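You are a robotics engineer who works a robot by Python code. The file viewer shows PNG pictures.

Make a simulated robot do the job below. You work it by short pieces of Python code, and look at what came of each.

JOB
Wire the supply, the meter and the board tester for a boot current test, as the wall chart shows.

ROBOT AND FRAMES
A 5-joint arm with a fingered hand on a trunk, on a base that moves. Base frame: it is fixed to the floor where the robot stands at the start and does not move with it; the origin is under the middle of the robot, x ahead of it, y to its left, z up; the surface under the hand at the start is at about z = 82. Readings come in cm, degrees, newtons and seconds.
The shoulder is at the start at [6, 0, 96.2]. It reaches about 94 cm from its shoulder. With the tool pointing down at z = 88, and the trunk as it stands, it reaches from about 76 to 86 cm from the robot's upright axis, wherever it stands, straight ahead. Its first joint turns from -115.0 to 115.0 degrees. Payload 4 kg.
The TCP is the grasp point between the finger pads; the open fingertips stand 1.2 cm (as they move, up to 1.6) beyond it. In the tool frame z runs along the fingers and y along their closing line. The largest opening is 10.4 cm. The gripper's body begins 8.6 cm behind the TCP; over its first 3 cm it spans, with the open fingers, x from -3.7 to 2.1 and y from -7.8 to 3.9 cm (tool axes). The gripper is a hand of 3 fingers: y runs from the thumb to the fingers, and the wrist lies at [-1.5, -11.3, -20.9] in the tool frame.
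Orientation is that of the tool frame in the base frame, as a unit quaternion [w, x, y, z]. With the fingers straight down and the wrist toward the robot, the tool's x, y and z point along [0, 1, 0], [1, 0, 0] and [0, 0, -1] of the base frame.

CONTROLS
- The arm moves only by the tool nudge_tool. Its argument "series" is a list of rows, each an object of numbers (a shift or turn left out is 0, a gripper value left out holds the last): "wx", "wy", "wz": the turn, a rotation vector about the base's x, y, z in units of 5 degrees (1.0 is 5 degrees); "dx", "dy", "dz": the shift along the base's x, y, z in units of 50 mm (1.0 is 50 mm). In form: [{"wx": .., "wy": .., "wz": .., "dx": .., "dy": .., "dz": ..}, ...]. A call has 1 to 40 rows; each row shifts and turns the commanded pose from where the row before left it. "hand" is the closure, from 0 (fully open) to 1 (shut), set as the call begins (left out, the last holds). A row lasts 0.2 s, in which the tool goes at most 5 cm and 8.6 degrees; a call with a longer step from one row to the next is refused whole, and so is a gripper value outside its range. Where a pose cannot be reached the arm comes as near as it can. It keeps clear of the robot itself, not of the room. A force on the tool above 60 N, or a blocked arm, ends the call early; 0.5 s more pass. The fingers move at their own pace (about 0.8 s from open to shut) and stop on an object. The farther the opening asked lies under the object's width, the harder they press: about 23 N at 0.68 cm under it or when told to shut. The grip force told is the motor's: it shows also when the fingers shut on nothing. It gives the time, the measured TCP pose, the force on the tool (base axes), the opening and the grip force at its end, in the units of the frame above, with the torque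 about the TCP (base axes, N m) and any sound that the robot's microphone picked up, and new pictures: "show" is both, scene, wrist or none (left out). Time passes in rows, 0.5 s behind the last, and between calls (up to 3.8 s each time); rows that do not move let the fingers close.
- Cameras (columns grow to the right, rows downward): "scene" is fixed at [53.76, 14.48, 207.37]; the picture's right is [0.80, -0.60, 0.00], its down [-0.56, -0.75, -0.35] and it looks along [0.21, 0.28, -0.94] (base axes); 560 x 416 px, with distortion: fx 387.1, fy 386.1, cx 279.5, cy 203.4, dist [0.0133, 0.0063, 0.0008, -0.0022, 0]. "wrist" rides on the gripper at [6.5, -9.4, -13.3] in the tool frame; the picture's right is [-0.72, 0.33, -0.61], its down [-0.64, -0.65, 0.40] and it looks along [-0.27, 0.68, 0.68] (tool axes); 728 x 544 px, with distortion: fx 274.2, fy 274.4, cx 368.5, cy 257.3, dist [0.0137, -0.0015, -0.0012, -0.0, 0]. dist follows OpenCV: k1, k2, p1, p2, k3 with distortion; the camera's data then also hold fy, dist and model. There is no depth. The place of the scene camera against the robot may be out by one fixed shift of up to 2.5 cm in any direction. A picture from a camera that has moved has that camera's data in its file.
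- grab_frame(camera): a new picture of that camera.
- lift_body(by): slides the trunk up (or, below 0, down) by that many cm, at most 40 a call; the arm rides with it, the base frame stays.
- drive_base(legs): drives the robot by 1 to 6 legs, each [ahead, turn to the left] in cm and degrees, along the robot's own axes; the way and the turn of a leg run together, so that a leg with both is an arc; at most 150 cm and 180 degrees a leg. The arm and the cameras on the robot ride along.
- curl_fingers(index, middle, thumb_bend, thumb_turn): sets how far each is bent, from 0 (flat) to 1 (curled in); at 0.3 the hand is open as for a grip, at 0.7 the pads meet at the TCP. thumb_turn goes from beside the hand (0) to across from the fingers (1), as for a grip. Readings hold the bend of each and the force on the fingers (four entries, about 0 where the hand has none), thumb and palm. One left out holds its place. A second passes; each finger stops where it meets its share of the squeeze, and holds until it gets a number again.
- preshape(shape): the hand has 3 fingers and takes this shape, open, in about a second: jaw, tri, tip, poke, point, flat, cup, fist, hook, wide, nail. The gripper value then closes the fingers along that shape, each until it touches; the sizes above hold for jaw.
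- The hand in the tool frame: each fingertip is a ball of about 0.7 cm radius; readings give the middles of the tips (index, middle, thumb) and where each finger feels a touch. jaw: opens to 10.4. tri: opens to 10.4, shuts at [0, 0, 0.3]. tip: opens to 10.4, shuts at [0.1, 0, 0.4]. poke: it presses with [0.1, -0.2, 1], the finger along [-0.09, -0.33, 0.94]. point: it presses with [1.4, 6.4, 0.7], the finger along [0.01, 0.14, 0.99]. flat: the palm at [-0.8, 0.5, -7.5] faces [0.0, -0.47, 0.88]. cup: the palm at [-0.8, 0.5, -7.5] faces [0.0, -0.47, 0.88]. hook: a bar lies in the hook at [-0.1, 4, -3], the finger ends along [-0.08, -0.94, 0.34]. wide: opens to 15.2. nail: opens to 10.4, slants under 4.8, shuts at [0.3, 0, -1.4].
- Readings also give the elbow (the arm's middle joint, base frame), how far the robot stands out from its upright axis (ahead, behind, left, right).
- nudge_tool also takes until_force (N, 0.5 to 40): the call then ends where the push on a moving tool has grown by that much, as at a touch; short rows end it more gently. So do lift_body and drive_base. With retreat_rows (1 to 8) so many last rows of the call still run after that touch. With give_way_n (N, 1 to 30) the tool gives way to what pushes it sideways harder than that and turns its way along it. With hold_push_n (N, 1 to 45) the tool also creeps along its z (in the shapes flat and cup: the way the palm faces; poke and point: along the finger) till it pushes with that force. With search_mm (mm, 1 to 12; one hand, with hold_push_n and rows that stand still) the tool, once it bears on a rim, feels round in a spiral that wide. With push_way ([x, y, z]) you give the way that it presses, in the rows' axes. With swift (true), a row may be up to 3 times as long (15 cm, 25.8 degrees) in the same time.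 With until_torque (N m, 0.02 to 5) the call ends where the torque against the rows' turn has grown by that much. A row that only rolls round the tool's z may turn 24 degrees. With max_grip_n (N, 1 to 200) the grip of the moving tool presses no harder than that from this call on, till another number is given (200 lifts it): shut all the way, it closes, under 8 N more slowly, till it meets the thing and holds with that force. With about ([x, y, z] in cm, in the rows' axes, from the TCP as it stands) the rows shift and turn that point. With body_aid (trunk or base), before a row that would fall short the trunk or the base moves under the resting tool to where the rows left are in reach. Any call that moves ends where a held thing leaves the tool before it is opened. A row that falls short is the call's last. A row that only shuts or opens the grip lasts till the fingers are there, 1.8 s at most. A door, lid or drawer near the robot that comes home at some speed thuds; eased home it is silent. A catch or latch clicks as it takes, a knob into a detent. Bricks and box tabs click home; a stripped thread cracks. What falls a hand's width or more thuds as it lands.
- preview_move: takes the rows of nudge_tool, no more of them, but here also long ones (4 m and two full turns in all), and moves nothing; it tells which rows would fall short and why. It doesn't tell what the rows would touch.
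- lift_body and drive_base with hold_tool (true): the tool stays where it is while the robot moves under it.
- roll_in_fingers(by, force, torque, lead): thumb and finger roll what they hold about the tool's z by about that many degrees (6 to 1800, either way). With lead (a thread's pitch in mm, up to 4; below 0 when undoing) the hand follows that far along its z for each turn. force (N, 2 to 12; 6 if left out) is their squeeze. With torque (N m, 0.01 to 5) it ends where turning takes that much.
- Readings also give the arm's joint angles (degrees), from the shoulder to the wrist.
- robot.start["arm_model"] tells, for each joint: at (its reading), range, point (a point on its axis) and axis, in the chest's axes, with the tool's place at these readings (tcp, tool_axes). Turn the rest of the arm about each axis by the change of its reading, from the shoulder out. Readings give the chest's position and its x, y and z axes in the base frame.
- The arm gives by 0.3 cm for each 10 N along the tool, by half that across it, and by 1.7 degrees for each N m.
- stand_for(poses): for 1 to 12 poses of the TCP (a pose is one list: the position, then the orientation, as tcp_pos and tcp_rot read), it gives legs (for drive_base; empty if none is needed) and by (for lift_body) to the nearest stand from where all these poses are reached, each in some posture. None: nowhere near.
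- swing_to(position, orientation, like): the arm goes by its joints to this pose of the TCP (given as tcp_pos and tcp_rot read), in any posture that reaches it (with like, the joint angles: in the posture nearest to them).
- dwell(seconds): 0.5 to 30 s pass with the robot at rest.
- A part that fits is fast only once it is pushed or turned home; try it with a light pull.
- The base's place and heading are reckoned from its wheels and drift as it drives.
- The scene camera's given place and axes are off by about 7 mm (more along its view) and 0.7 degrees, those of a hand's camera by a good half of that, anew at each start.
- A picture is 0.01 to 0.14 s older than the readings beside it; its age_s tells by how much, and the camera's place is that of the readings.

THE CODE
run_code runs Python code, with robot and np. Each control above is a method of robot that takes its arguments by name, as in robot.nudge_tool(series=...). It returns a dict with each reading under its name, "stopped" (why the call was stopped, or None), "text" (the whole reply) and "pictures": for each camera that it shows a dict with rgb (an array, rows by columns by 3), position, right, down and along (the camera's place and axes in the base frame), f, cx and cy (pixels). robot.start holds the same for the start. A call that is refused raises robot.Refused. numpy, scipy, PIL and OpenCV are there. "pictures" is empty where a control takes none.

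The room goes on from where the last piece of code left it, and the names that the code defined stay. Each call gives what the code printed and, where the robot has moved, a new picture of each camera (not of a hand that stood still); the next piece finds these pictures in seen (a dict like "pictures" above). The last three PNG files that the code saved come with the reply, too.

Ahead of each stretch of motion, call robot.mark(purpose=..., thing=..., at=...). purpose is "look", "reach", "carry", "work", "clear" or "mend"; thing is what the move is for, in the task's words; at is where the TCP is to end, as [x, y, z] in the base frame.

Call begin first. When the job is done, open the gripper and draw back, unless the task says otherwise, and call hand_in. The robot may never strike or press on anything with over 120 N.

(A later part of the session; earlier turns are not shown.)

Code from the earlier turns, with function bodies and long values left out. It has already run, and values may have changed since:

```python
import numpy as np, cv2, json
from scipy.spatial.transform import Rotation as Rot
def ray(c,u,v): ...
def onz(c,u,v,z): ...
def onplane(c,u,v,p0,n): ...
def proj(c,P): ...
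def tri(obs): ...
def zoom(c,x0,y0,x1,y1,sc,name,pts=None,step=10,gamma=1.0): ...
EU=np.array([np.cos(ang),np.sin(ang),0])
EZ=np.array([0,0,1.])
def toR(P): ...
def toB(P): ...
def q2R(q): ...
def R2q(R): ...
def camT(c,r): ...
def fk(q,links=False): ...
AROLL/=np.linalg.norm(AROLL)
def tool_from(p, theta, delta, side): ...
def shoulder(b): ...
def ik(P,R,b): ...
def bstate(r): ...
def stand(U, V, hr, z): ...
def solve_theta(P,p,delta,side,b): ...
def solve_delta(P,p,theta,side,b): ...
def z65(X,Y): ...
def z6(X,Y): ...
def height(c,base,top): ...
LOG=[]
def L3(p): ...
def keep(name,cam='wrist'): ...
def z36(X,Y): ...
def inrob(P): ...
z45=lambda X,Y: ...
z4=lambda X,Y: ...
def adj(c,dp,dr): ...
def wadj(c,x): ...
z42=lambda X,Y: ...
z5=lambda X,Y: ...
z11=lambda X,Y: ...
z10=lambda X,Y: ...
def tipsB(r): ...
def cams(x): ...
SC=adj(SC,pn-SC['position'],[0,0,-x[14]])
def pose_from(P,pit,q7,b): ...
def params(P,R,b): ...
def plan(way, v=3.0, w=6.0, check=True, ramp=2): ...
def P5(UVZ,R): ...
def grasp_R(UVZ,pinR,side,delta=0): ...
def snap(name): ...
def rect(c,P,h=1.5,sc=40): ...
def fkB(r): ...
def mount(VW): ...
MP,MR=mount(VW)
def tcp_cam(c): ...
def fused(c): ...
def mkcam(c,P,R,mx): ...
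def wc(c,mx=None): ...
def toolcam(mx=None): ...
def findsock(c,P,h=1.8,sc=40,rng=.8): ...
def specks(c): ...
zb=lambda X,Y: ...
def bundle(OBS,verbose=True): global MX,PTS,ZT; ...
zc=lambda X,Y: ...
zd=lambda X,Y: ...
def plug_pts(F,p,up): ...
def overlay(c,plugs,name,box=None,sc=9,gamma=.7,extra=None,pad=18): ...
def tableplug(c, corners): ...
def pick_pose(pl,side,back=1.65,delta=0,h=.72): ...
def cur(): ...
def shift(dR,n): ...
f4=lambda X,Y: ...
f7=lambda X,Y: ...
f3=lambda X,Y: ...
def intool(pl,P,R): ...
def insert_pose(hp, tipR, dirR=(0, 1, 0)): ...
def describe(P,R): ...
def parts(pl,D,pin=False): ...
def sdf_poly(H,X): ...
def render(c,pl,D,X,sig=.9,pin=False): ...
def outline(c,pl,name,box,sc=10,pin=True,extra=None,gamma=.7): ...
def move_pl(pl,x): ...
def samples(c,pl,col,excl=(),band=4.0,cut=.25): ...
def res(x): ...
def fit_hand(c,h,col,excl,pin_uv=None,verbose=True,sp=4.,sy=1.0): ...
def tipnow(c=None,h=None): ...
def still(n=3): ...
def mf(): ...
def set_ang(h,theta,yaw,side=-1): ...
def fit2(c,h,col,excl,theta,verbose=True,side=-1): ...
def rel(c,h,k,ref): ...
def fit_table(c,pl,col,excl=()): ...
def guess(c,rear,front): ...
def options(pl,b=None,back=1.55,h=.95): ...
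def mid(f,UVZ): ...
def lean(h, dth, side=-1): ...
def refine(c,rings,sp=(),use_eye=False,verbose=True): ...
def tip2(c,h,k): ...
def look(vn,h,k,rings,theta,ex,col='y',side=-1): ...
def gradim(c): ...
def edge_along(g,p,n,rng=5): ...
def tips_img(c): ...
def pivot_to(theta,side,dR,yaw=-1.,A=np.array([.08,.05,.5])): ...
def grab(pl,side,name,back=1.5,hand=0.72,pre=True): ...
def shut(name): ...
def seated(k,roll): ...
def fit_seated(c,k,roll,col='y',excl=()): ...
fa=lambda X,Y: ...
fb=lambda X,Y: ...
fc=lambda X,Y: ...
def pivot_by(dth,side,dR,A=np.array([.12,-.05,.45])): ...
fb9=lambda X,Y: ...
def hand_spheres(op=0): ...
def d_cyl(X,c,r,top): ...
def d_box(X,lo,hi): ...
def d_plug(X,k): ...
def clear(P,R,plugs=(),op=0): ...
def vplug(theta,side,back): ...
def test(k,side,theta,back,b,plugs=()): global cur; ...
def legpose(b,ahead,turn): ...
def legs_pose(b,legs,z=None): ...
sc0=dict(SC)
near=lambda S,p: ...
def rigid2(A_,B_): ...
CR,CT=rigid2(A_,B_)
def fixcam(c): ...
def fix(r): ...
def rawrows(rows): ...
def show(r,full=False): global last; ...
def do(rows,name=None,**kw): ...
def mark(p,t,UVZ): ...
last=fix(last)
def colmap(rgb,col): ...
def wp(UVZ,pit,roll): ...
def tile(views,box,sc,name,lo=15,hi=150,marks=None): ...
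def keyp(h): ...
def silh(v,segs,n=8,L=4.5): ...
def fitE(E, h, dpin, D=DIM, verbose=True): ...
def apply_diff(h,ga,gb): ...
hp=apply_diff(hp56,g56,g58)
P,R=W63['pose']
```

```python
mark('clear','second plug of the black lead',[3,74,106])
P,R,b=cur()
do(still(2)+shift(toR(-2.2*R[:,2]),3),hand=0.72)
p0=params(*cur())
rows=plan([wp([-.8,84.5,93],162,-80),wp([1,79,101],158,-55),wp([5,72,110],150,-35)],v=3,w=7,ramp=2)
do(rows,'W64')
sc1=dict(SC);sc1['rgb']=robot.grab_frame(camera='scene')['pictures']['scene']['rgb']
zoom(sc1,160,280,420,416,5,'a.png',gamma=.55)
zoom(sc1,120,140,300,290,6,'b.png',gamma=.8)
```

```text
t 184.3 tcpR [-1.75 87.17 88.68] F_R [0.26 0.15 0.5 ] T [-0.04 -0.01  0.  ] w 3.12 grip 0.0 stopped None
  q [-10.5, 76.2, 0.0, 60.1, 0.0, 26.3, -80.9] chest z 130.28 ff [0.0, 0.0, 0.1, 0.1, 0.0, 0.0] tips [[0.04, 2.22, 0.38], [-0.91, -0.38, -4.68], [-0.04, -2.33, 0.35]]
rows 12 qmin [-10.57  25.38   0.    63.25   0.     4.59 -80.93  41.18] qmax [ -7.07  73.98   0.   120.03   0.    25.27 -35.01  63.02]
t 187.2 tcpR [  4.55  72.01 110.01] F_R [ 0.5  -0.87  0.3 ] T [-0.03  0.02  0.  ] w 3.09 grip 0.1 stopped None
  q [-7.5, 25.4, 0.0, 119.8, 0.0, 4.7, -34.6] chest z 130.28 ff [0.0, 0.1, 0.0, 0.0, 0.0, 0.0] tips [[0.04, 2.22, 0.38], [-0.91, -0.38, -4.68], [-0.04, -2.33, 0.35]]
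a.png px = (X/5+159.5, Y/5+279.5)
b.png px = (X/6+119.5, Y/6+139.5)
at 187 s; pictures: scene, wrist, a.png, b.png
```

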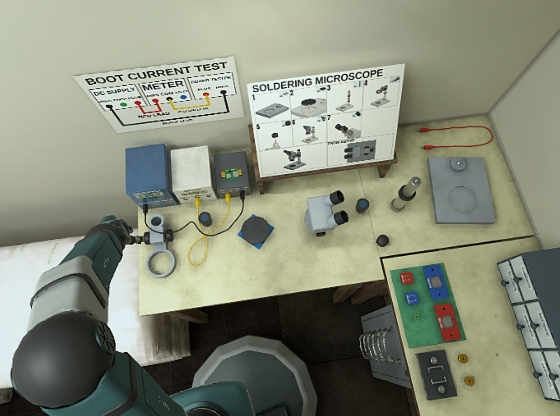

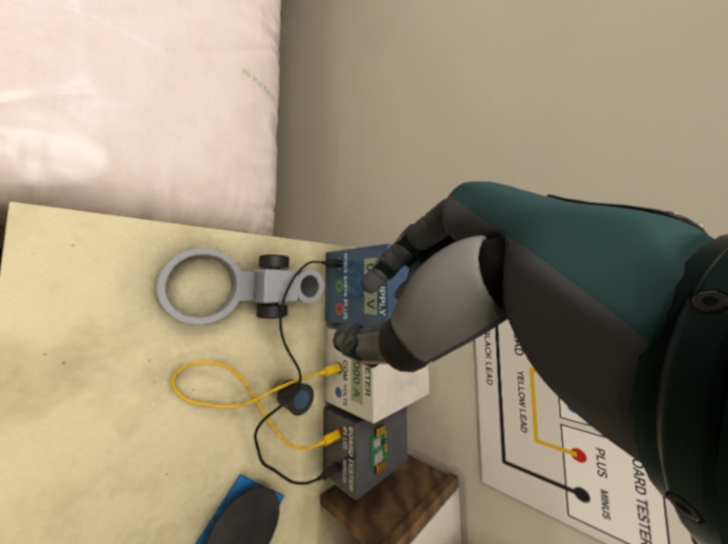

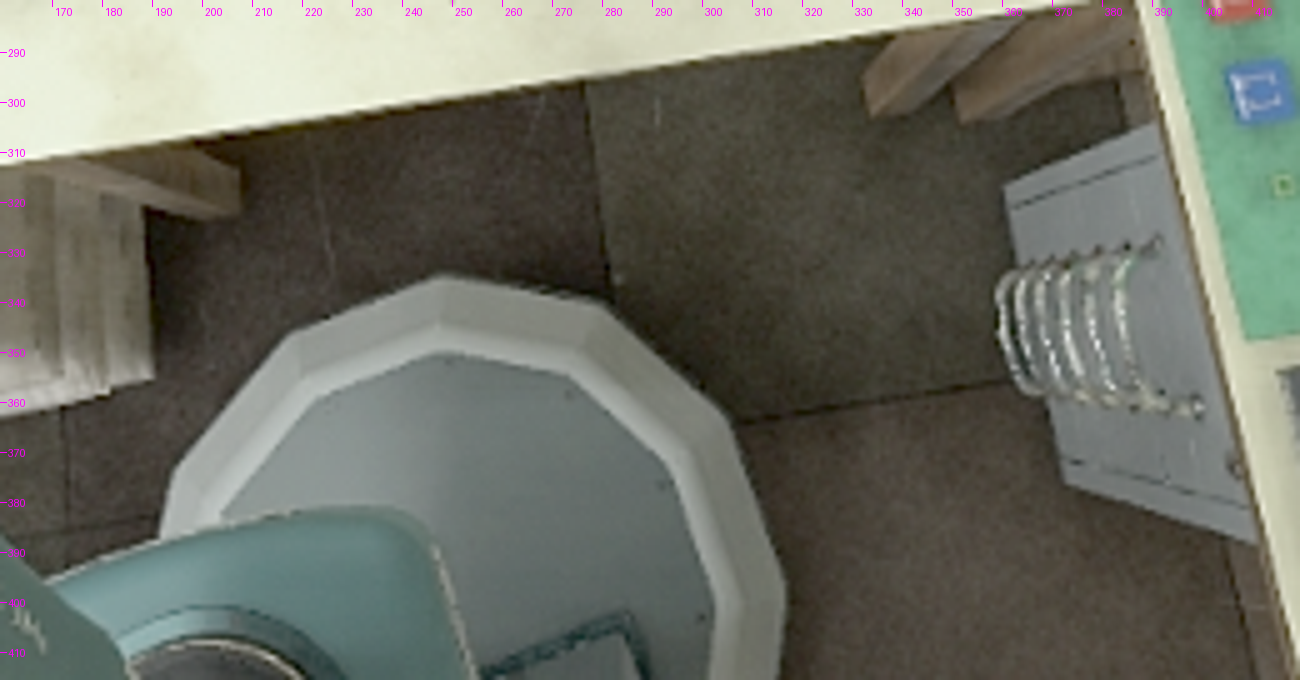

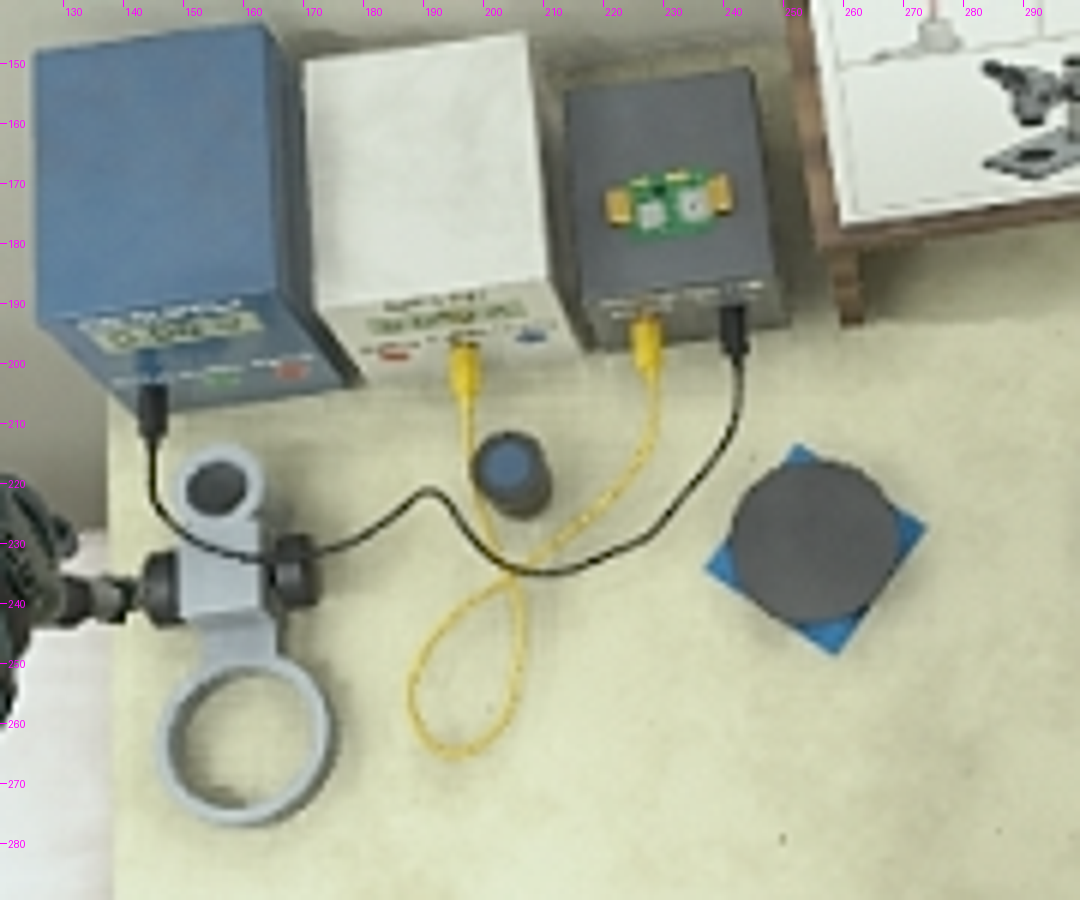

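```python
b=cur()[2];cR=toR([b[0],b[1],0]);print(cR,b[2]+28.7)
V12=[(248,334.5),(281,340),(304.5,362),(317,397),(217,347),(194,373)]
for z in(10,15,20,25,30,35):
    X=np.array([toR(onz(SC,*p,z))-cR for p in V12]);print(z,np.hypot(X[:,0],X[:,1]).round(1),(np.degrees(np.arctan2(X[:,1],X[:,0]))-b[2]-28.7).round(0))
print('cabinet corners floor',[toR(onz(SC,*p,0))[:2].round(1) for p in[(360.5,316.5),(372.5,376)]])
print('legs',[toR(onz(SC,*p,0))[:2].round(1) for p in[(333,303),(332,295),(351.5,304.5)]])
for p in[(359,338),(362.5,354),(362,337),(366,337),(370.5,336),(376,335),(382,333)]:
    print(p,[toR(onz(SC,*p,z))[:2].round(1) for z in(5,10,15,20,30,40,50)])
zoom(sc1,340,300,420,400,11,'a.png',gamma=.7)
zoom(sc1,380,105,510,235,8,'b.png',gamma=.9)
```

```text
[21.62 18.93  0.  ] 101.87
10 [28.9 29.1 28.8 29.  29.2 30.3] [ -14.  -46.  -75. -106.   18.   47.]
15 [28.7 29.  28.7 28.7 28.7 29.4] [ -14.  -46.  -75. -105.   16.   46.]
20 [28.5 28.9 28.6 28.4 28.2 28.5] [ -15.  -46.  -74. -104.   15.   44.]
25 [28.2 28.8 28.5 28.1 27.7 27.7] [ -16.  -46.  -74. -103.   14.   43.]
30 [28.  28.7 28.3 27.8 27.2 26.8] [ -17.  -46.  -73. -102.   12.   41.]
35 [27.8 28.6 28.2 27.5 26.7 26. ] [ -18.  -47.  -73. -101.   11.   40.]
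cabinet corners floor [array([79.6, 48.7]), array([79.4, 20.7])]
legs [array([67. , 57.4]), array([67.3, 61.4]), array([76.3, 55.3])]
(359, 338) [array([75.7, 38.7]), array([74.8, 38.6]), array([73.9, 38.6]), array([73. , 38.6]), array([71.2, 38.6]), array([69.4, 38.6]), array([67.6, 38.5])]
(362.5, 354) [array([75.8, 31.3]), array([74.9, 31.5]), array([74. , 31.6]), array([73.1, 31.8]), array([71.3, 32.1]), array([69.5, 32.5]), array([67.6, 32.8])]
(362, 337) [array([77.3, 38.9]), array([76.4, 38.9]), array([75.4, 38.9]), array([74.5, 38.8]), array([72.6, 38.8]), array([70.7, 38.8]), array([68.8, 38.7])]
(366, 337) [array([79.2, 38.6]), array([78.2, 38.6]), array([77.2, 38.6]), array([76.2, 38.6]), array([74.3, 38.6]), array([72.3, 38.5]), array([70.3, 38.5])]
(370.5, 336) [array([81.5, 38.8]), array([80.5, 38.8]), array([79.4, 38.7]), array([78.4, 38.7]), array([76.3, 38.7]), array([74.2, 38.6]), array([72.1, 38.6])]
(376, 335) [array([84.3, 38.8]), array([83.2, 38.8]), array([82. , 38.8]), array([80.9, 38.8]), array([78.7, 38.7]), array([76.4, 38.7]), array([74.2, 38.7])]
(382, 333) [array([87.4, 39.3]), array([86.2, 39.3]), array([85. , 39.3]), array([83.8, 39.2]), array([81.4, 39.2]), array([79. , 39.1]), array([76.6, 39. ])]
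a.png px = (X/11+339.5, Y/11+299.5)
b.png px = (X/8+379.5, Y/8+104.5)
at 187 s; pictures: a.png, b.png
```

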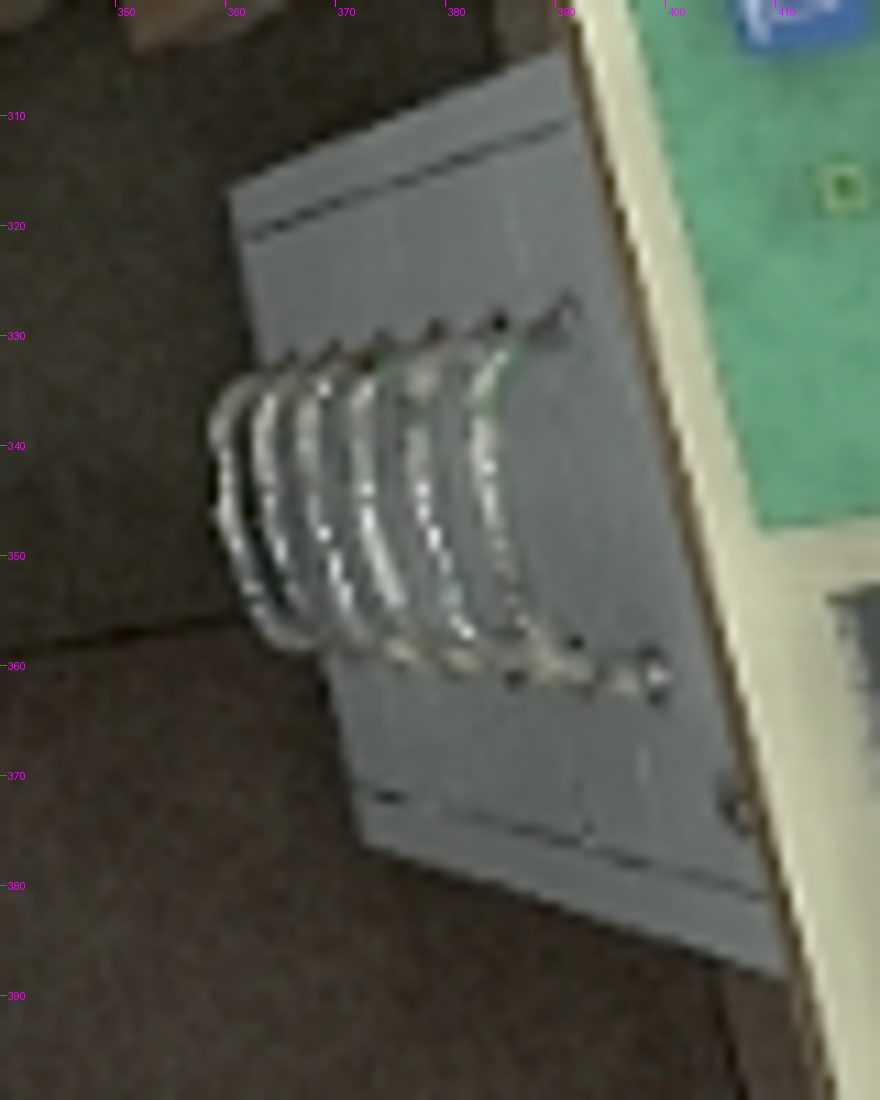

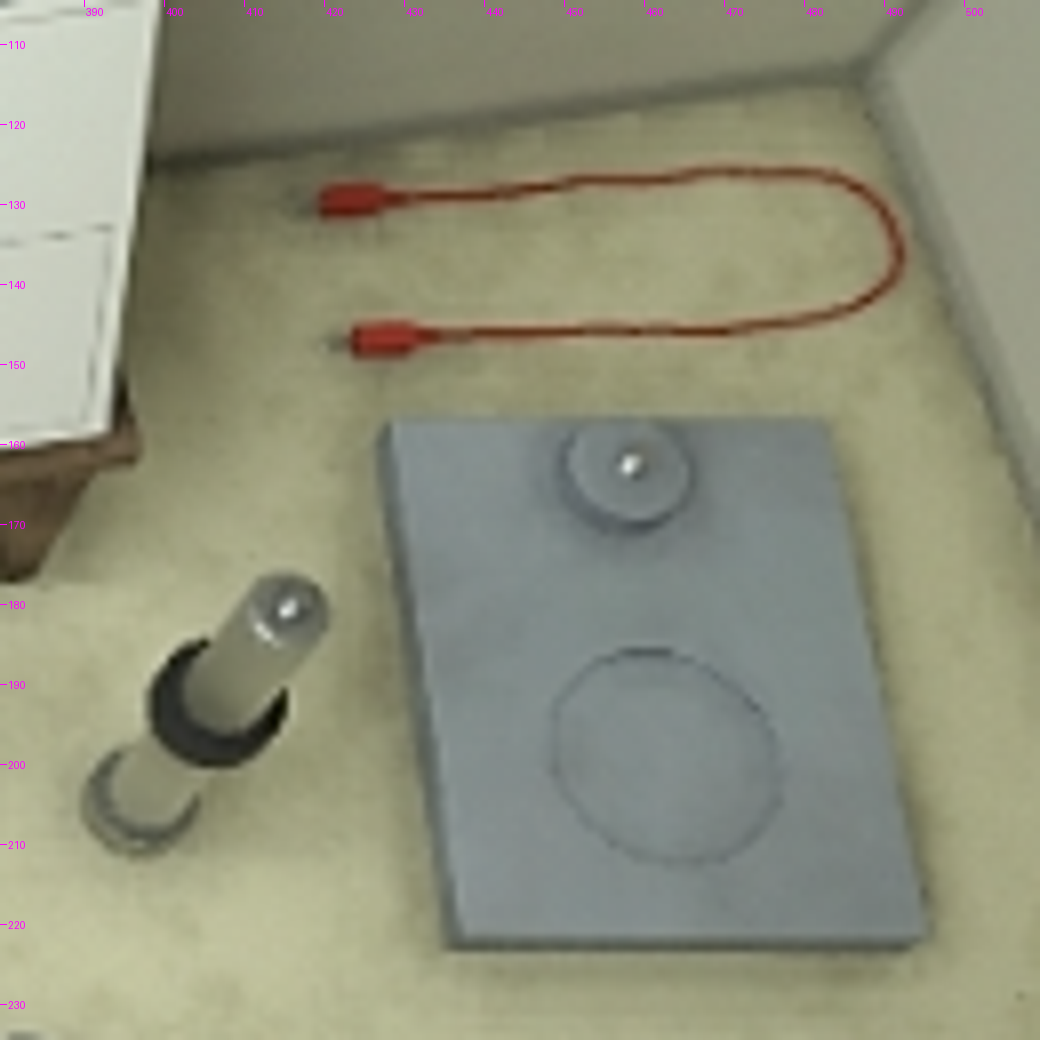

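```python
zoom(W52,400,0,728,260,3.5,'a.png',step=20,gamma=.55)
zoom(W53a,400,0,728,260,3.5,'b.png',step=20,gamma=.55)
views=[k for k in globals() if k.startswith('W') and isinstance(globals()[k],dict) and 'r' in globals()[k]]
for k in views:
    v=globals()[k];c=wc(v);bb=bstate(v['r']);P_=np.array([bb[0],bb[1],bb[3]-25]);d=P_-c['position']
    if d@c['along']>0.45*np.linalg.norm(d):
        uv=proj(c,P_)[0]
        if 0<uv[0]<728 and 0<uv[1]<544: print(k,uv.round(),round(bb[3]),toR(c['position']).round())
```

```text
a.png px = (X/3.5+399.5, Y/3.5+-0.5)
b.png px = (X/3.5+399.5, Y/3.5+-0.5)
W52 [600. 138.] 130 [37. 69. 98.]
W53a [637. 158.] 130 [37. 70. 93.]
W54 [635. 158.] 130 [37. 70. 93.]
at 187 s; pictures: a.png, b.png
```

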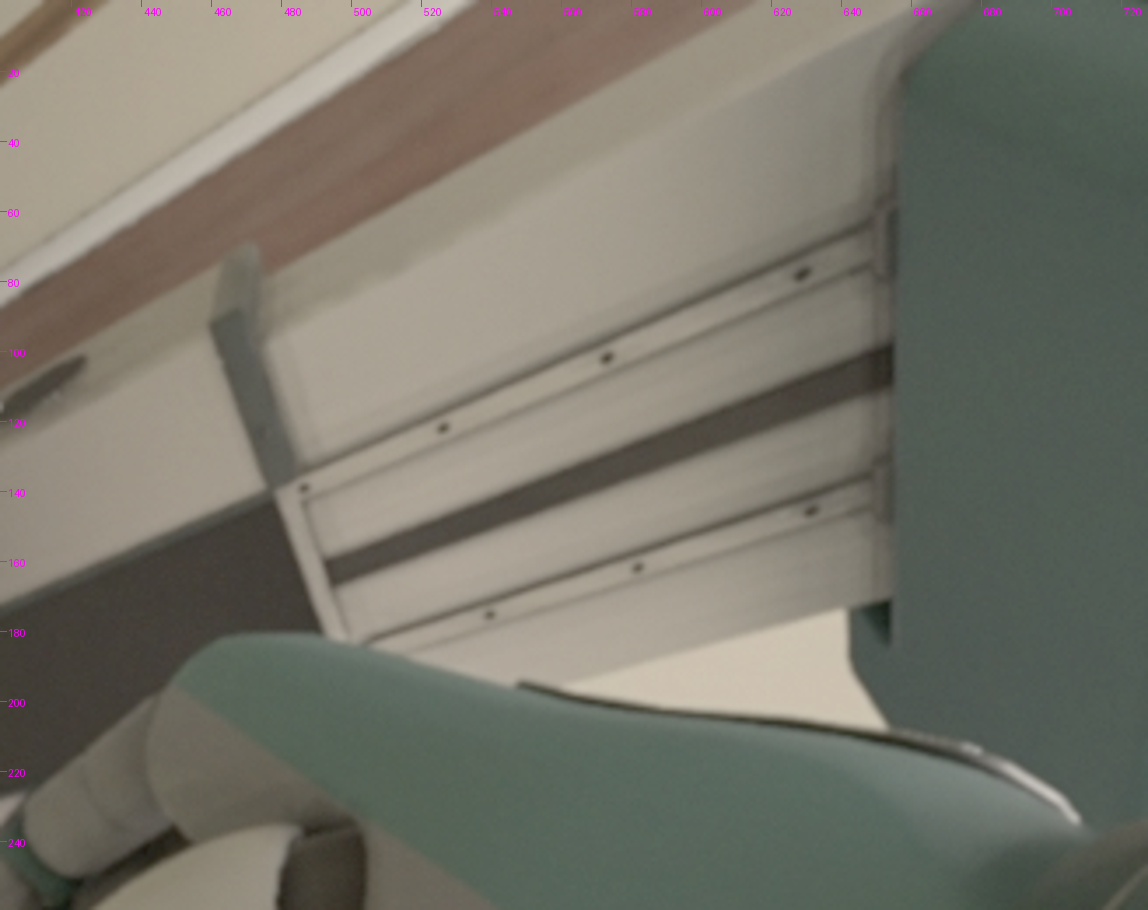

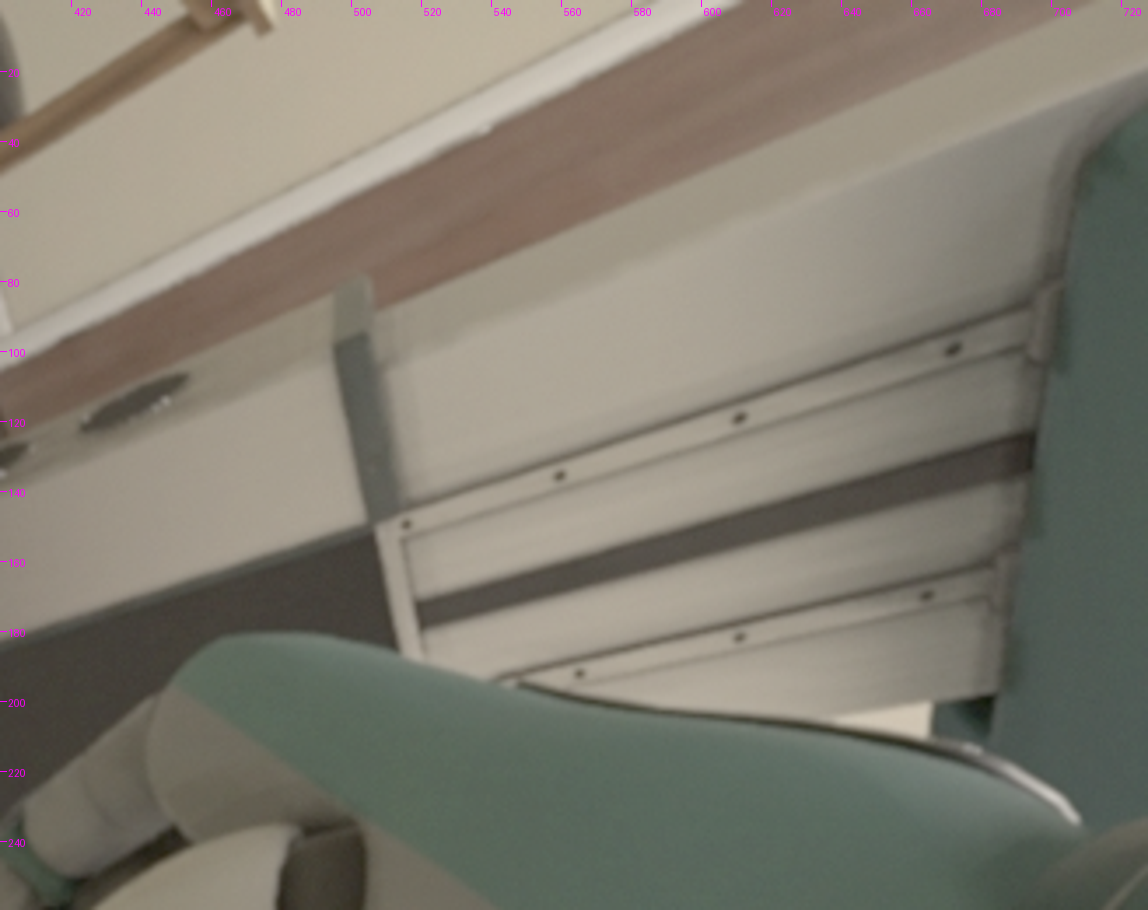

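```python
ca,cb=wc(W52),wc(W53a);bb=bstate(W52['r']);hh=np.radians(bb[2]);Rb=Rot.from_euler('z',hh).as_matrix()
loc=lambda P:((P-[bb[0],bb[1],0])@Rb).round(1)
for pa,pb in[((628.5,77.6),(671.8,99.2)),((573,101.6),(611,118.7)),((526.2,121.6),(559.4,135.3)),((631.3,145.3),(664.2,169.6)),((581.8,161.6),(611,181.5)),((642,173.5),(665.5,200.5)),((654.5,170.5),(684.5,197.5)),((459.5,92),(495,98.5))]:
    X=tri([(ca,*pa),(cb,*pb)]);X=X[0] if isinstance(X,tuple) else X;print(pa,loc(X))
fw=Rb[:,0]
for x in(-14,-12,-10):
    print(x,[loc(onplane(ca,*p,np.array([bb[0],bb[1],0])+x*fw,fw)) for p in[(654.5,100),(654.5,170.5),(657,22)]])
```

```text
(628.5, 77.6) [ -4.2  -4.8 109.3]
(573, 101.6) [ -4.3  -4.8 103.4]
(526.2, 121.6) [-4.6 -4.6 97.4]
(631.3, 145.3) [ -4.4   5.5 109.4]
(581.8, 161.6) [ -4.1   5.3 103.4]
(642, 173.5) [-11.5  16.2 112.3]
(654.5, 170.5) [ -3.9  10.8 111.8]
(459.5, 92) [ -4.2 -13.6  90. ]
-14 [array([-14. ,   4.6, 114.5]), array([-14. ,  18.2, 114.6]), array([-14. ,  -6.6, 114.7])]
-12 [array([-12. ,   3.6, 114. ]), array([-12. ,  16.8, 114. ]), array([-12. ,  -7.2, 114.1])]
-10 [array([-10. ,   2.6, 113.4]), array([-10. ,  15.3, 113.5]), array([-10. ,  -7.8, 113.6])]
at 187 s; pictures: none, as the robot has not moved
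```

```python
rB=guess(SC,(431.8,146.6),(423.6,147.0));rA=guess(SC,(427.8,129.2),(419.3,129.5))
print(toR(rB[0]),toR(rB[1]),toR(rA[0]),toR(rA[1]))
def segd(P,a,b_):
    t=np.clip((P-a)@(b_-a)/((b_-a)@(b_-a)),0,1);return np.linalg.norm(P-(a+t[...,None]*(b_-a)),axis=-1)
ang=np.linspace(0,2*np.pi,16,endpoint=False)
OBS={'post':np.array([[83.9+r_*np.cos(t),78.7+r_*np.sin(t),z] for t in ang for r_,z in[(1.6,102.1),(1.6,99),(2.7,95),(2.7,92),(1.6,88),(2.6,83)]]),
     'shelf':np.array([[u,v,z] for u in np.arange(37,84.1,1) for v in(88.4,90,92) for z in(95.5,96.9)]),
     'poster':np.array([[u,90.3+(z-97)*.3,z] for u in np.arange(38,83.6,1.5) for z in np.arange(97,124,1.)]),
     'mic':np.array([[u,v,99] for u in np.arange(52,66,1.) for v in np.arange(70,86,1.)])}
def armclear(P,R,b):
    k=ik(P,R,b);w_=toR(k['wrist']);sh=toR(shoulder(b));er=w_-sh;er[2]=0;er/=np.linalg.norm(er);a=np.radians(k['q'][1]+k['q'][3]);f=np.sin(a)*er+np.cos(a)*EZ
    Pr=toR(P);ax=toR(R@AROLL);cam=toR(P+R@MP)
    parts_={'fore':(w_-35*f,w_,4.3),'wrist':(w_,w_+12*ax,4.6),'cam':(cam,cam-2*toR(R@MR[:,2]),3.0)}
    return {(n,o):round(float(segd(X,a_,b_).min()-r_),1) for n,(a_,b_,r_) in parts_.items() for o,X in OBS.items() if segd(X,a_,b_).min()-r_<5},k
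def with_b(b,f):
    global cur
    c0=cur;cur=lambda:(None,None,b)
    try: return f()
    finally: cur=c0
for z in(114,120,125,130):
    b=stand(43.8,37.2,39.5,z)
    for dl in(0,6,12):
        P,R,th=with_b(b,lambda:pick_pose(rB,1,back=1.4,delta=dl,h=.85));o,k=armclear(P,R,b)
        print(z,dl,'th %.0f D %.1f'%(th,k['D']),k['q'].round(),'cam',toR(P+R@MP).round(1),o)
b=stand(43.8,37.2,39.5,125)
for th in(10,20,30):
    test('sP',1,th,1.4,b);test('sP',1,th,1.4,b,plugs=('mA',));test('mA',-1,th,1.6,b,plugs=('mC',));test('mA',-1,th,1.6,b,plugs=('mC','sP'))
```

```text
[98.78 98.97 82.57] [-1.   0.1  0. ] [ 99.29 106.29  82.57] [-0.99  0.11  0.  ]
114 0 th -32 D 63.8 [-10.  70.   0.  60.   0.   2. -46.] cam [86.8 90.5 90.9] {('fore', 'post'): 1.8, ('fore', 'shelf'): 2.8, ('fore', 'poster'): 2.6, ('wrist', 'post'): 5.0, ('wrist', 'shelf'): 2.4, ('wrist', 'poster'): 2.3, ('cam', 'shelf'): 1.1, ('cam', 'poster'): 2.9}
114 6 th -28 D 66.0 [-10.  74.   0.  50.   0.  16. -46.] cam [87.6 91.4 92.8] {('fore', 'post'): 3.7, ('fore', 'poster'): 3.1, ('wrist', 'shelf'): 4.6, ('wrist', 'poster'): 3.5, ('cam', 'shelf'): -0.2, ('cam', 'poster'): 1.6}
114 12 th -23 D 68.7 [-10.  81.   0.  33.   0.  34. -45.] cam [88.5 92.7 94.6] {('fore', 'post'): 4.5, ('fore', 'poster'): 3.6, ('cam', 'shelf'): 0.4, ('cam', 'poster'): 1.7}
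120 0 th -32 D 65.2 [-10.  79.   0.  54.   0.  -0. -46.] cam [86.8 90.5 90.9] {('fore', 'post'): 2.0, ('fore', 'shelf'): 2.8, ('fore', 'poster'): 2.6, ('wrist', 'post'): 5.0, ('wrist', 'shelf'): 2.4, ('wrist', 'poster'): 2.3, ('cam', 'shelf'): 1.1, ('cam', 'poster'): 2.9}
120 6 th -28 D 67.2 [-10.  82.   0.  43.   0.  15. -46.] cam [87.6 91.4 92.8] {('fore', 'post'): 4.0, ('fore', 'poster'): 3.2, ('wrist', 'shelf'): 4.6, ('wrist', 'poster'): 3.5, ('cam', 'shelf'): -0.2, ('cam', 'poster'): 1.6}
120 12 th -23 D 69.7 [-10.  93.   0.  18.   0.  37. -45.] cam [88.5 92.7 94.6] {('fore', 'post'): 3.9, ('fore', 'poster'): 3.5, ('cam', 'shelf'): 0.4, ('cam', 'poster'): 1.7}
125 0 th -32 D 66.8 [-10.  87.   0.  46.   0.  -0. -46.] cam [86.8 90.5 90.9] {('fore', 'post'): 2.0, ('fore', 'shelf'): 2.8, ('fore', 'poster'): 2.6, ('wrist', 'post'): 5.0, ('wrist', 'shelf'): 2.4, ('wrist', 'poster'): 2.3, ('cam', 'shelf'): 1.1, ('cam', 'poster'): 2.9}
125 6 th -28 D 68.6 [-10.  91.   0.  33.   0.  16. -46.] cam [87.6 91.4 92.8] {('fore', 'post'): 3.8, ('fore', 'poster'): 3.2, ('wrist', 'shelf'): 4.6, ('wrist', 'poster'): 3.5, ('cam', 'shelf'): -0.2, ('cam', 'poster'): 1.6}
125 12 th -23 D 71.0 [-10. 100.   0.  12.   0.  35. -45.] cam [88.5 92.7 94.6] {('fore', 'post'): 4.2, ('fore', 'poster'): 3.5, ('cam', 'shelf'): 0.4, ('cam', 'poster'): 1.7}
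130 0 th -32 D 68.7 [-10.  98.   0.  33.   0.   2. -46.] cam [86.8 90.5 90.9] {('fore', 'post'): 1.7, ('fore', 'shelf'): 2.8, ('fore', 'poster'): 2.6, ('wrist', 'post'): 5.0, ('wrist', 'shelf'): 2.4, ('wrist', 'poster'): 2.3, ('cam', 'shelf'): 1.1, ('cam', 'poster'): 2.9}
130 6 th -28 D 70.4 [-10. 106.   0.  12.   0.  22. -46.] cam [87.6 91.4 92.8] {('fore', 'post'): 2.8, ('fore', 'poster'): 3.1, ('wrist', 'shelf'): 4.6, ('wrist', 'poster'): 3.5, ('cam', 'shelf'): -0.2, ('cam', 'poster'): 1.6}
130 12 th -23 D 72.5 [-10. 104.   0.  12.   0.  32. -45.] cam [88.5 92.7 94.6] {('fore', 'post'): 5.0, ('fore', 'poster'): 3.6, ('cam', 'shelf'): 0.4, ('cam', 'poster'): 1.7}
sP 1 10 1.4 dip 44 D 57 q6 23 tip px [318. 282.] pre {} home+open {'panel': (0.65, 't')}
sP 1 10 1.4 dip 44 D 57 q6 23 tip px [318. 282.] pre {'mA': (0.15, 'i')} home+open {'panel': (0.65, 't'), 'mA': (-0.37, 'i')}
mA -1 10 1.6 dip 31 D 60 q6 30 tip px [385. 336.] pre {} home+open {'panel': (0.21, 'm'), 'mC': (1.24, 't')}
mA -1 10 1.6 dip 31 D 60 q6 30 tip px [385. 336.] pre {'sP': (1.31, 'i')} home+open {'panel': (0.21, 'm'), 'mC': (1.24, 't'), 'sP': (0.51, 'i')}
sP 1 20 1.4 dip 53 D 54 q6 5 tip px [317. 286.] pre {'eye': (1.47, 'm')} home+open {'panel': (0.66, 't')}
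sP 1 20 1.4 dip 53 D 54 q6 5 tip px [317. 286.] pre {'eye': (1.47, 'm'), 'mA': (-0.19, 'i')} home+open {'panel': (0.66, 't'), 'mA': (-0.99, 'i')}
mA -1 20 1.6 dip 25 D 56 q6 12 tip px [378. 336.] pre {} home+open {'panel': (0.8, 't'), 'mC': (1.1, 't')}
mA -1 20 1.6 dip 25 D 56 q6 12 tip px [378. 336.] pre {} home+open {'panel': (0.8, 't'), 'mC': (1.1, 't'), 'sP': (0.88, 'i')}
sP 1 30 1.4 dip 64 D 51 q6 -13 tip px [316. 291.] pre {'eye': (1.21, 'i')} home+open {'panel': (0.67, 't')}
sP 1 30 1.4 dip 64 D 51 q6 -13 tip px [316. 291.] pre {'eye': (1.21, 'i'), 'mA': (0.33, 'i')} home+open {'panel': (0.67, 't'), 'mA': (-1.07, 'i')}
mA -1 30 1.6 dip 19 D 52 q6 -6 tip px [371. 335.] pre {} home+open {'panel': (0.81, 't'), 'mC': (0.98, 't')}
mA -1 30 1.6 dip 19 D 52 q6 -6 tip px [371. 335.] pre {} home+open {'panel': (0.81, 't'), 'mC': (0.98, 't'), 'sP': (1.21, 'i')}
at 187 s; pictures: none, as the robot has not moved
```

```python
b=cur()[2];d=np.array([43.6,37.0])-toR([b[0],b[1],0])[:2];hd=np.degrees(np.arctan2(d[1],d[0]));legs=[[0,round(float(hd-28.7-b[2]),1)],[round(float(np.linalg.norm(d)),1),0]];print(legs,hd)
mark('reach','plug of the red lead',[100.1,98.8,83.2])
r=fix(robot.drive_base(legs=legs));show(r)
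b=cur()[2];print(toR([b[0],b[1],0]),b[2]+28.7)
W65=fixcam(robot.grab_frame(camera='wrist')['pictures']['wrist']);W65['r']=last
```

```text
[[0, -62.4], [28.5, 0]] 39.42294291899017
t 192.0 tcpR [ 82.47  76.5  109.97] F_R [-0.15  0.26 -1.1 ] T [ 0.03  0.06 -0.02] w 3.09 grip 0.0 stopped None
  q [-7.5, 25.6, 0.0, 119.7, 0.0, 4.9, -34.6] chest z 130.32 ff [0.1, 0.1, 0.0, 0.1, 0.0, 0.0] tips [[0.04, 2.22, 0.38], [-0.91, -0.38, -4.68], [-0.04, -2.33, 0.35]]
[43.32 36.96  0.  ] 39.37
at 192 s; pictures: scene, wrist
```

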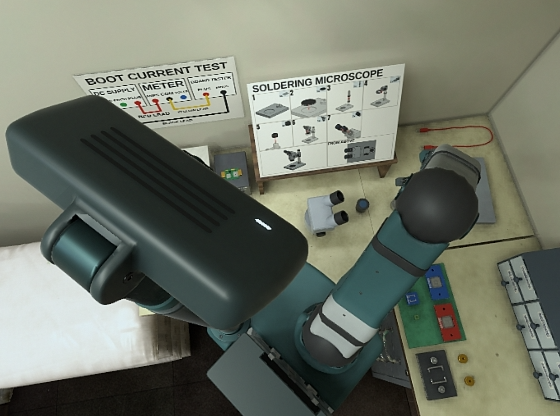

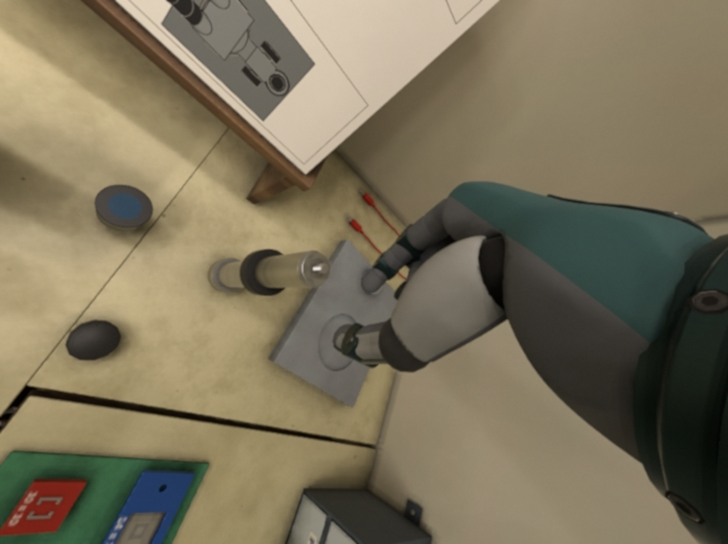

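```python
zoom(W65,190,120,430,330,5,'a.png',step=10,gamma=.7)
zoom(sc1,345,55,445,225,7,'b.png',step=10,gamma=.8)
zoom(W65,0,330,400,480,3.5,'c.png',step=20,gamma=.7)
```

```text
a.png px = (X/5+189.5, Y/5+119.5)
b.png px = (X/7+344.5, Y/7+54.5)
c.png px = (X/3.5+-0.5, Y/3.5+329.5)
at 192 s; pictures: a.png, b.png, c.png
```

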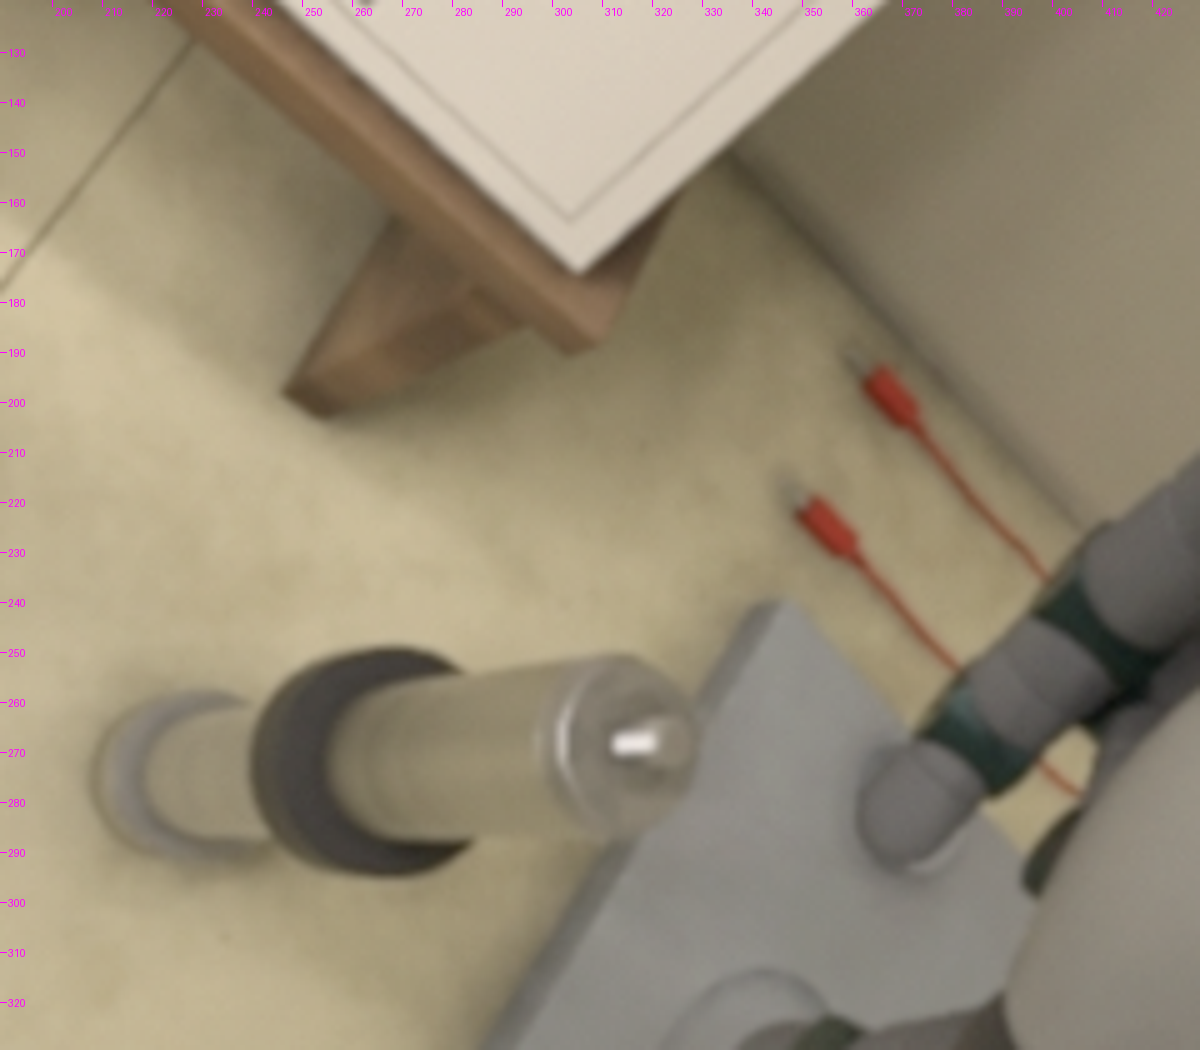

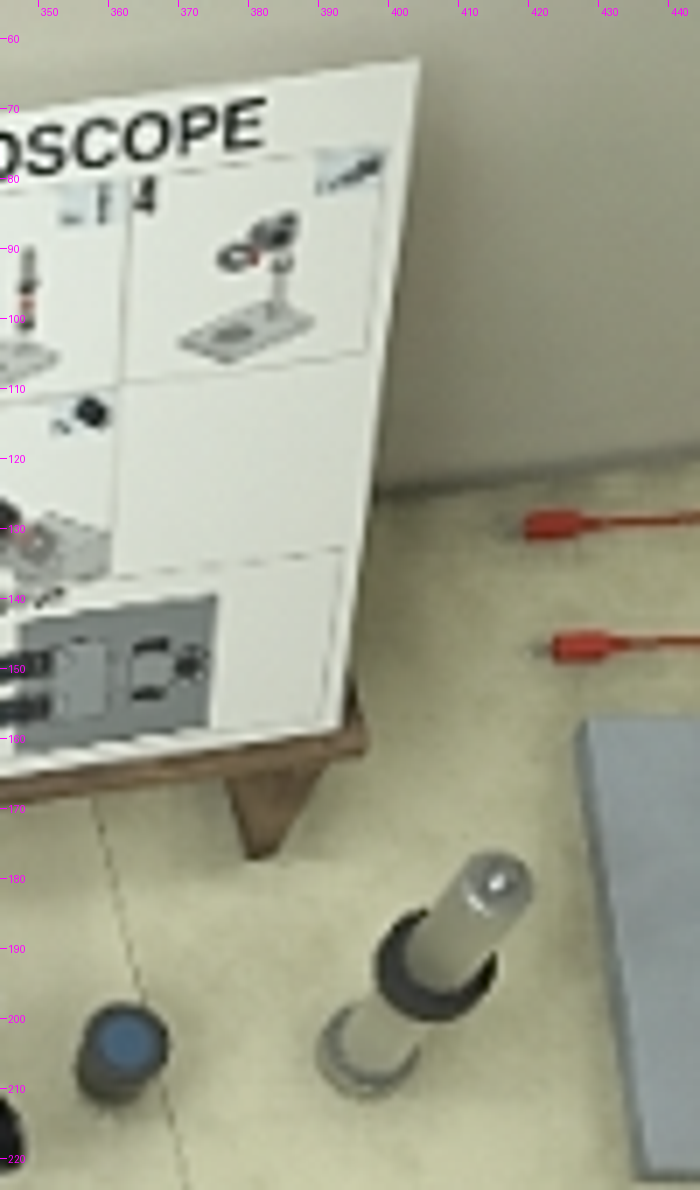

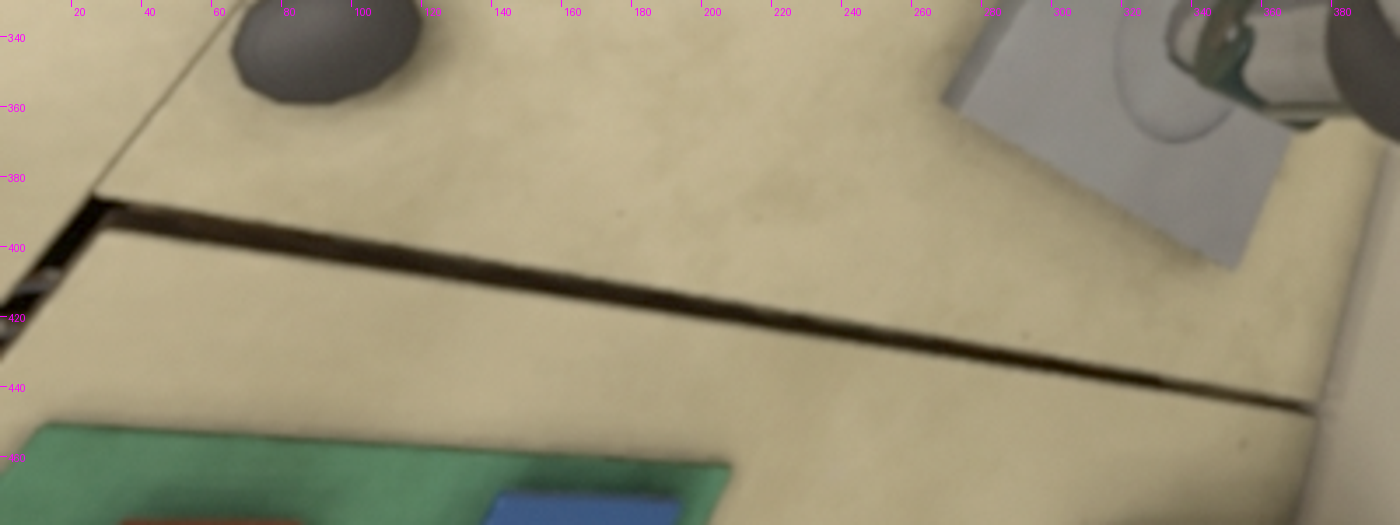

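```python
zoom(sc1,370,245,470,285,10,'a.png',step=5)
c=wc(W65)
M=[((350.8,220.3),(423.6,147.0),82.6),((364,194.3),(419.3,129.5),82.6),((249.8,200.7),(381.6,177.2),82),((26.5,385),(380.7,256.4),82),((353,406.3),(495.7,221.5),84),((273.5,361),(436.5,221.7),84),((346,239.5),(428.3,157.1),84),((208,463),(443.6,263.6),82.2)]
A_=np.array([onz(SC,*m[1],m[2]) for m in M])[:,:2];B_=np.array([onz(c,*m[0],m[2]) for m in M])[:,:2]
print(np.round([toR([*(a-b_),0])[:2] for a,b_ in zip(A_,B_)],2))
dR_,dT_=rigid2(A_,B_)
print(toR(dR_@np.array(last['tcp_pos'])+dT_)-toR(last['tcp_pos']), toR(dR_@shoulder(b)+dT_)-toR(shoulder(b)))
```

```text
a.png px = (X/10+369.5, Y/10+244.5)
[[ 1.65 -1.07]
 [ 1.67 -0.95]
 [ 1.35 -0.93]
 [ 1.27 -0.95]
 [ 1.15 -1.55]
 [ 0.84 -1.24]
 [ 1.69 -0.98]
 [ 1.11 -1.61]]
res [-0.08 -0.05 -0.06 -0.21  0.13 -0.   -0.13  0.28  0.04  0.15  0.34 -0.02 -0.22 -0.07  0.11  0.55] yaw -0.9077077373210876
[ 1.23 -0.92 -0.  ] [ 0.67 -0.36 -0.  ]
at 192 s; pictures: a.png
```

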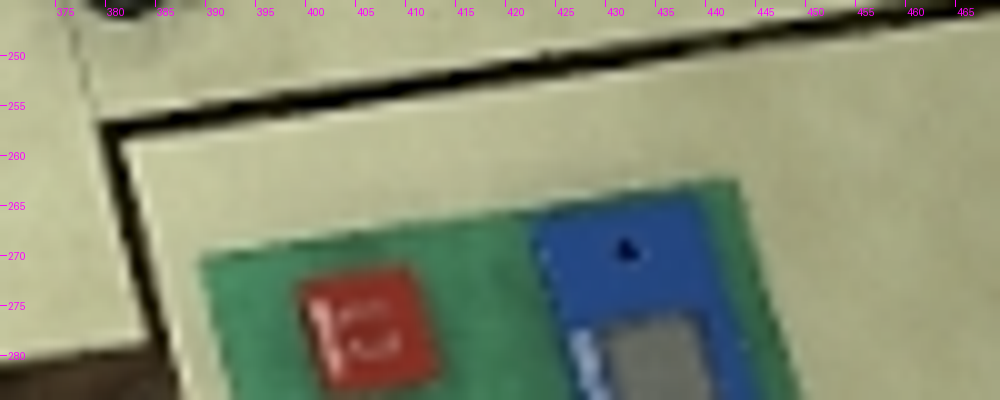

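```python
M[3]=((26.5,385),(379.4,256.5),82);M[7]=((208.3,462.3),(443.1,262.2),82.2);M.append(((12,450.5),(389.3,270.2),82.2))
A_=np.array([onz(SC,*m[1],m[2]) for m in M])[:,:2];B_=np.array([onz(c,*m[0],m[2]) for m in M])[:,:2]
dR_,dT_=rigid2(A_,B_)
def update(dR_,dT_,*vs):
    global CR,CT,last
    CR,CT=dR_@CR,dR_@CT+dT_;last=fix(last)
    for v in vs:
        v['position']=dR_@v['position']+dT_
        for k in('right','down','along'): v[k]=dR_@v[k]
        v['r']=fix(v['r']);v.pop('pose',None)
update(dR_,dT_,W65);c=wc(W65);b=cur()[2];print('base',toR([b[0],b[1],0]),b[2]+28.7)
for n,pw,ps in[('shelf top front corner',(309.7,187.5),(397,160.5)),('shelf bottom front',(303.5,190.5),(396.3,162.3)),('poster corner',(305.3,174.3),(393,158.8)),('post top centre',(315,268.5),(415,181))]:
    X,e_=tri([(c,*pw),(SC,*ps)]);print(n,toR(X),e_)
ft=onz(c,227,274.5,82.0);print('foot',toR(ft))
for n,p in[('top disc',(315,268.5)),('stud top',(324.5,268)),('collar',(267,272))]:
    o,d=ray(c,*p);t=((ft-o)[:2]@d[:2])/(d[:2]@d[:2]);print(n,toR(o+t*d),'dist',t)
print([toR(onplane(c,*p,toB([82.6,0,0]),EU)) for p in[(367,120),(499,0)]])
print([toR(onplane(c,*p,toB([83.6,0,0]),EU)) for p in[(309.7,187.5),(314.5,177),(325,159)]])
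rB=guess(c,(359.2,229.3),(350.8,220.3));print(toR(rB[0]),toR(rB[1]));rB=fit_table(c,rB,'r')
```

```text
res [-0.15 -0.02 -0.14 -0.18  0.05 -0.    0.17  0.03  0.01  0.17  0.29 -0.02 -0.29 -0.05 -0.09  0.19  0.23  0.  ] yaw -0.8433345058167953
base [43.92 36.59  0.  ] 38.53
shelf top front corner [82.3  88.51 96.9 ] [0.04 0.04]
shelf bottom front [82.36 88.48 95.66] [0. 0.]
poster corner [80.97 89.01 97.5 ] [0.03 0.03]
post top centre [ 82.84  78.01 104.24] [0.09 0.09]
foot [83.75 78.75 82.  ]
top disc [ 83.78  78.69 102.69] dist 23.907545400640508
stud top [ 83.79  78.68 104.02] dist 22.826048758695233
collar [83.78 78.7  93.83] dist 31.575544800574857
[array([ 82.6 ,  97.16, 101.84]), array([ 82.6 , 105.08, 115.01])]
[array([83.6 , 90.65, 93.76]), array([83.6 , 92.52, 93.54]), array([83.6 , 95.64, 93.83])]
[98.56 98.89 82.57] [-1.   0.1  0. ]
front [98.69 98.79 82.57] dir 176.0 cost 34
at 192 s; pictures: none, as the robot has not moved
```

```python
def armpts(r,bb=None):
    p,R,L=fk(r['joint angles'],links=True);A=np.array(r['chest axes']).T;o=np.array(r['chest position']);return [o+A@x for x in L],o+A@p,A@R
L,p_,R_=armpts(robot.start);f=(L[5]-L[4])/np.linalg.norm(L[5]-L[4])
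pts=[L[3]]+[L[5]-d*f for d in(0,4,8,12,16,20,24,28)]+[L[6],p_+R_@MP]
print([ (np.linalg.norm(x-SC['position']).round(),((x-SC['position'])@SC['along']).round()) for x in pts])
zoom(sc0,55,235,145,345,10,'a.png',pts=proj(SC,pts),gamma=.6)
print((L[5]-SC['position'])/np.linalg.norm(L[5]-SC['position']),f)
print([ (i,r_['time_s']) for i,r_ in enumerate(LOG) if 'scene' in r_.get('pictures',{})])
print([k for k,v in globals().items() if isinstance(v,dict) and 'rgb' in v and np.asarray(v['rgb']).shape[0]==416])
```

```text
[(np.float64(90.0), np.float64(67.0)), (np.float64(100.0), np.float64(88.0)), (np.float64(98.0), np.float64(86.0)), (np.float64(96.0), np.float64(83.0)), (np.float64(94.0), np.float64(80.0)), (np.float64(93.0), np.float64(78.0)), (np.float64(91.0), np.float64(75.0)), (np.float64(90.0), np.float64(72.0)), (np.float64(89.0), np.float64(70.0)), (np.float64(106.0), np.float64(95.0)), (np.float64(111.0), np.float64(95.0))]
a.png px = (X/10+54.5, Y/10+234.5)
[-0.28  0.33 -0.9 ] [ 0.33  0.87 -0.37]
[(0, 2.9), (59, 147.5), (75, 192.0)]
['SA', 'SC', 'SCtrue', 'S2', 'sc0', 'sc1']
at 192 s; pictures: a.png
```

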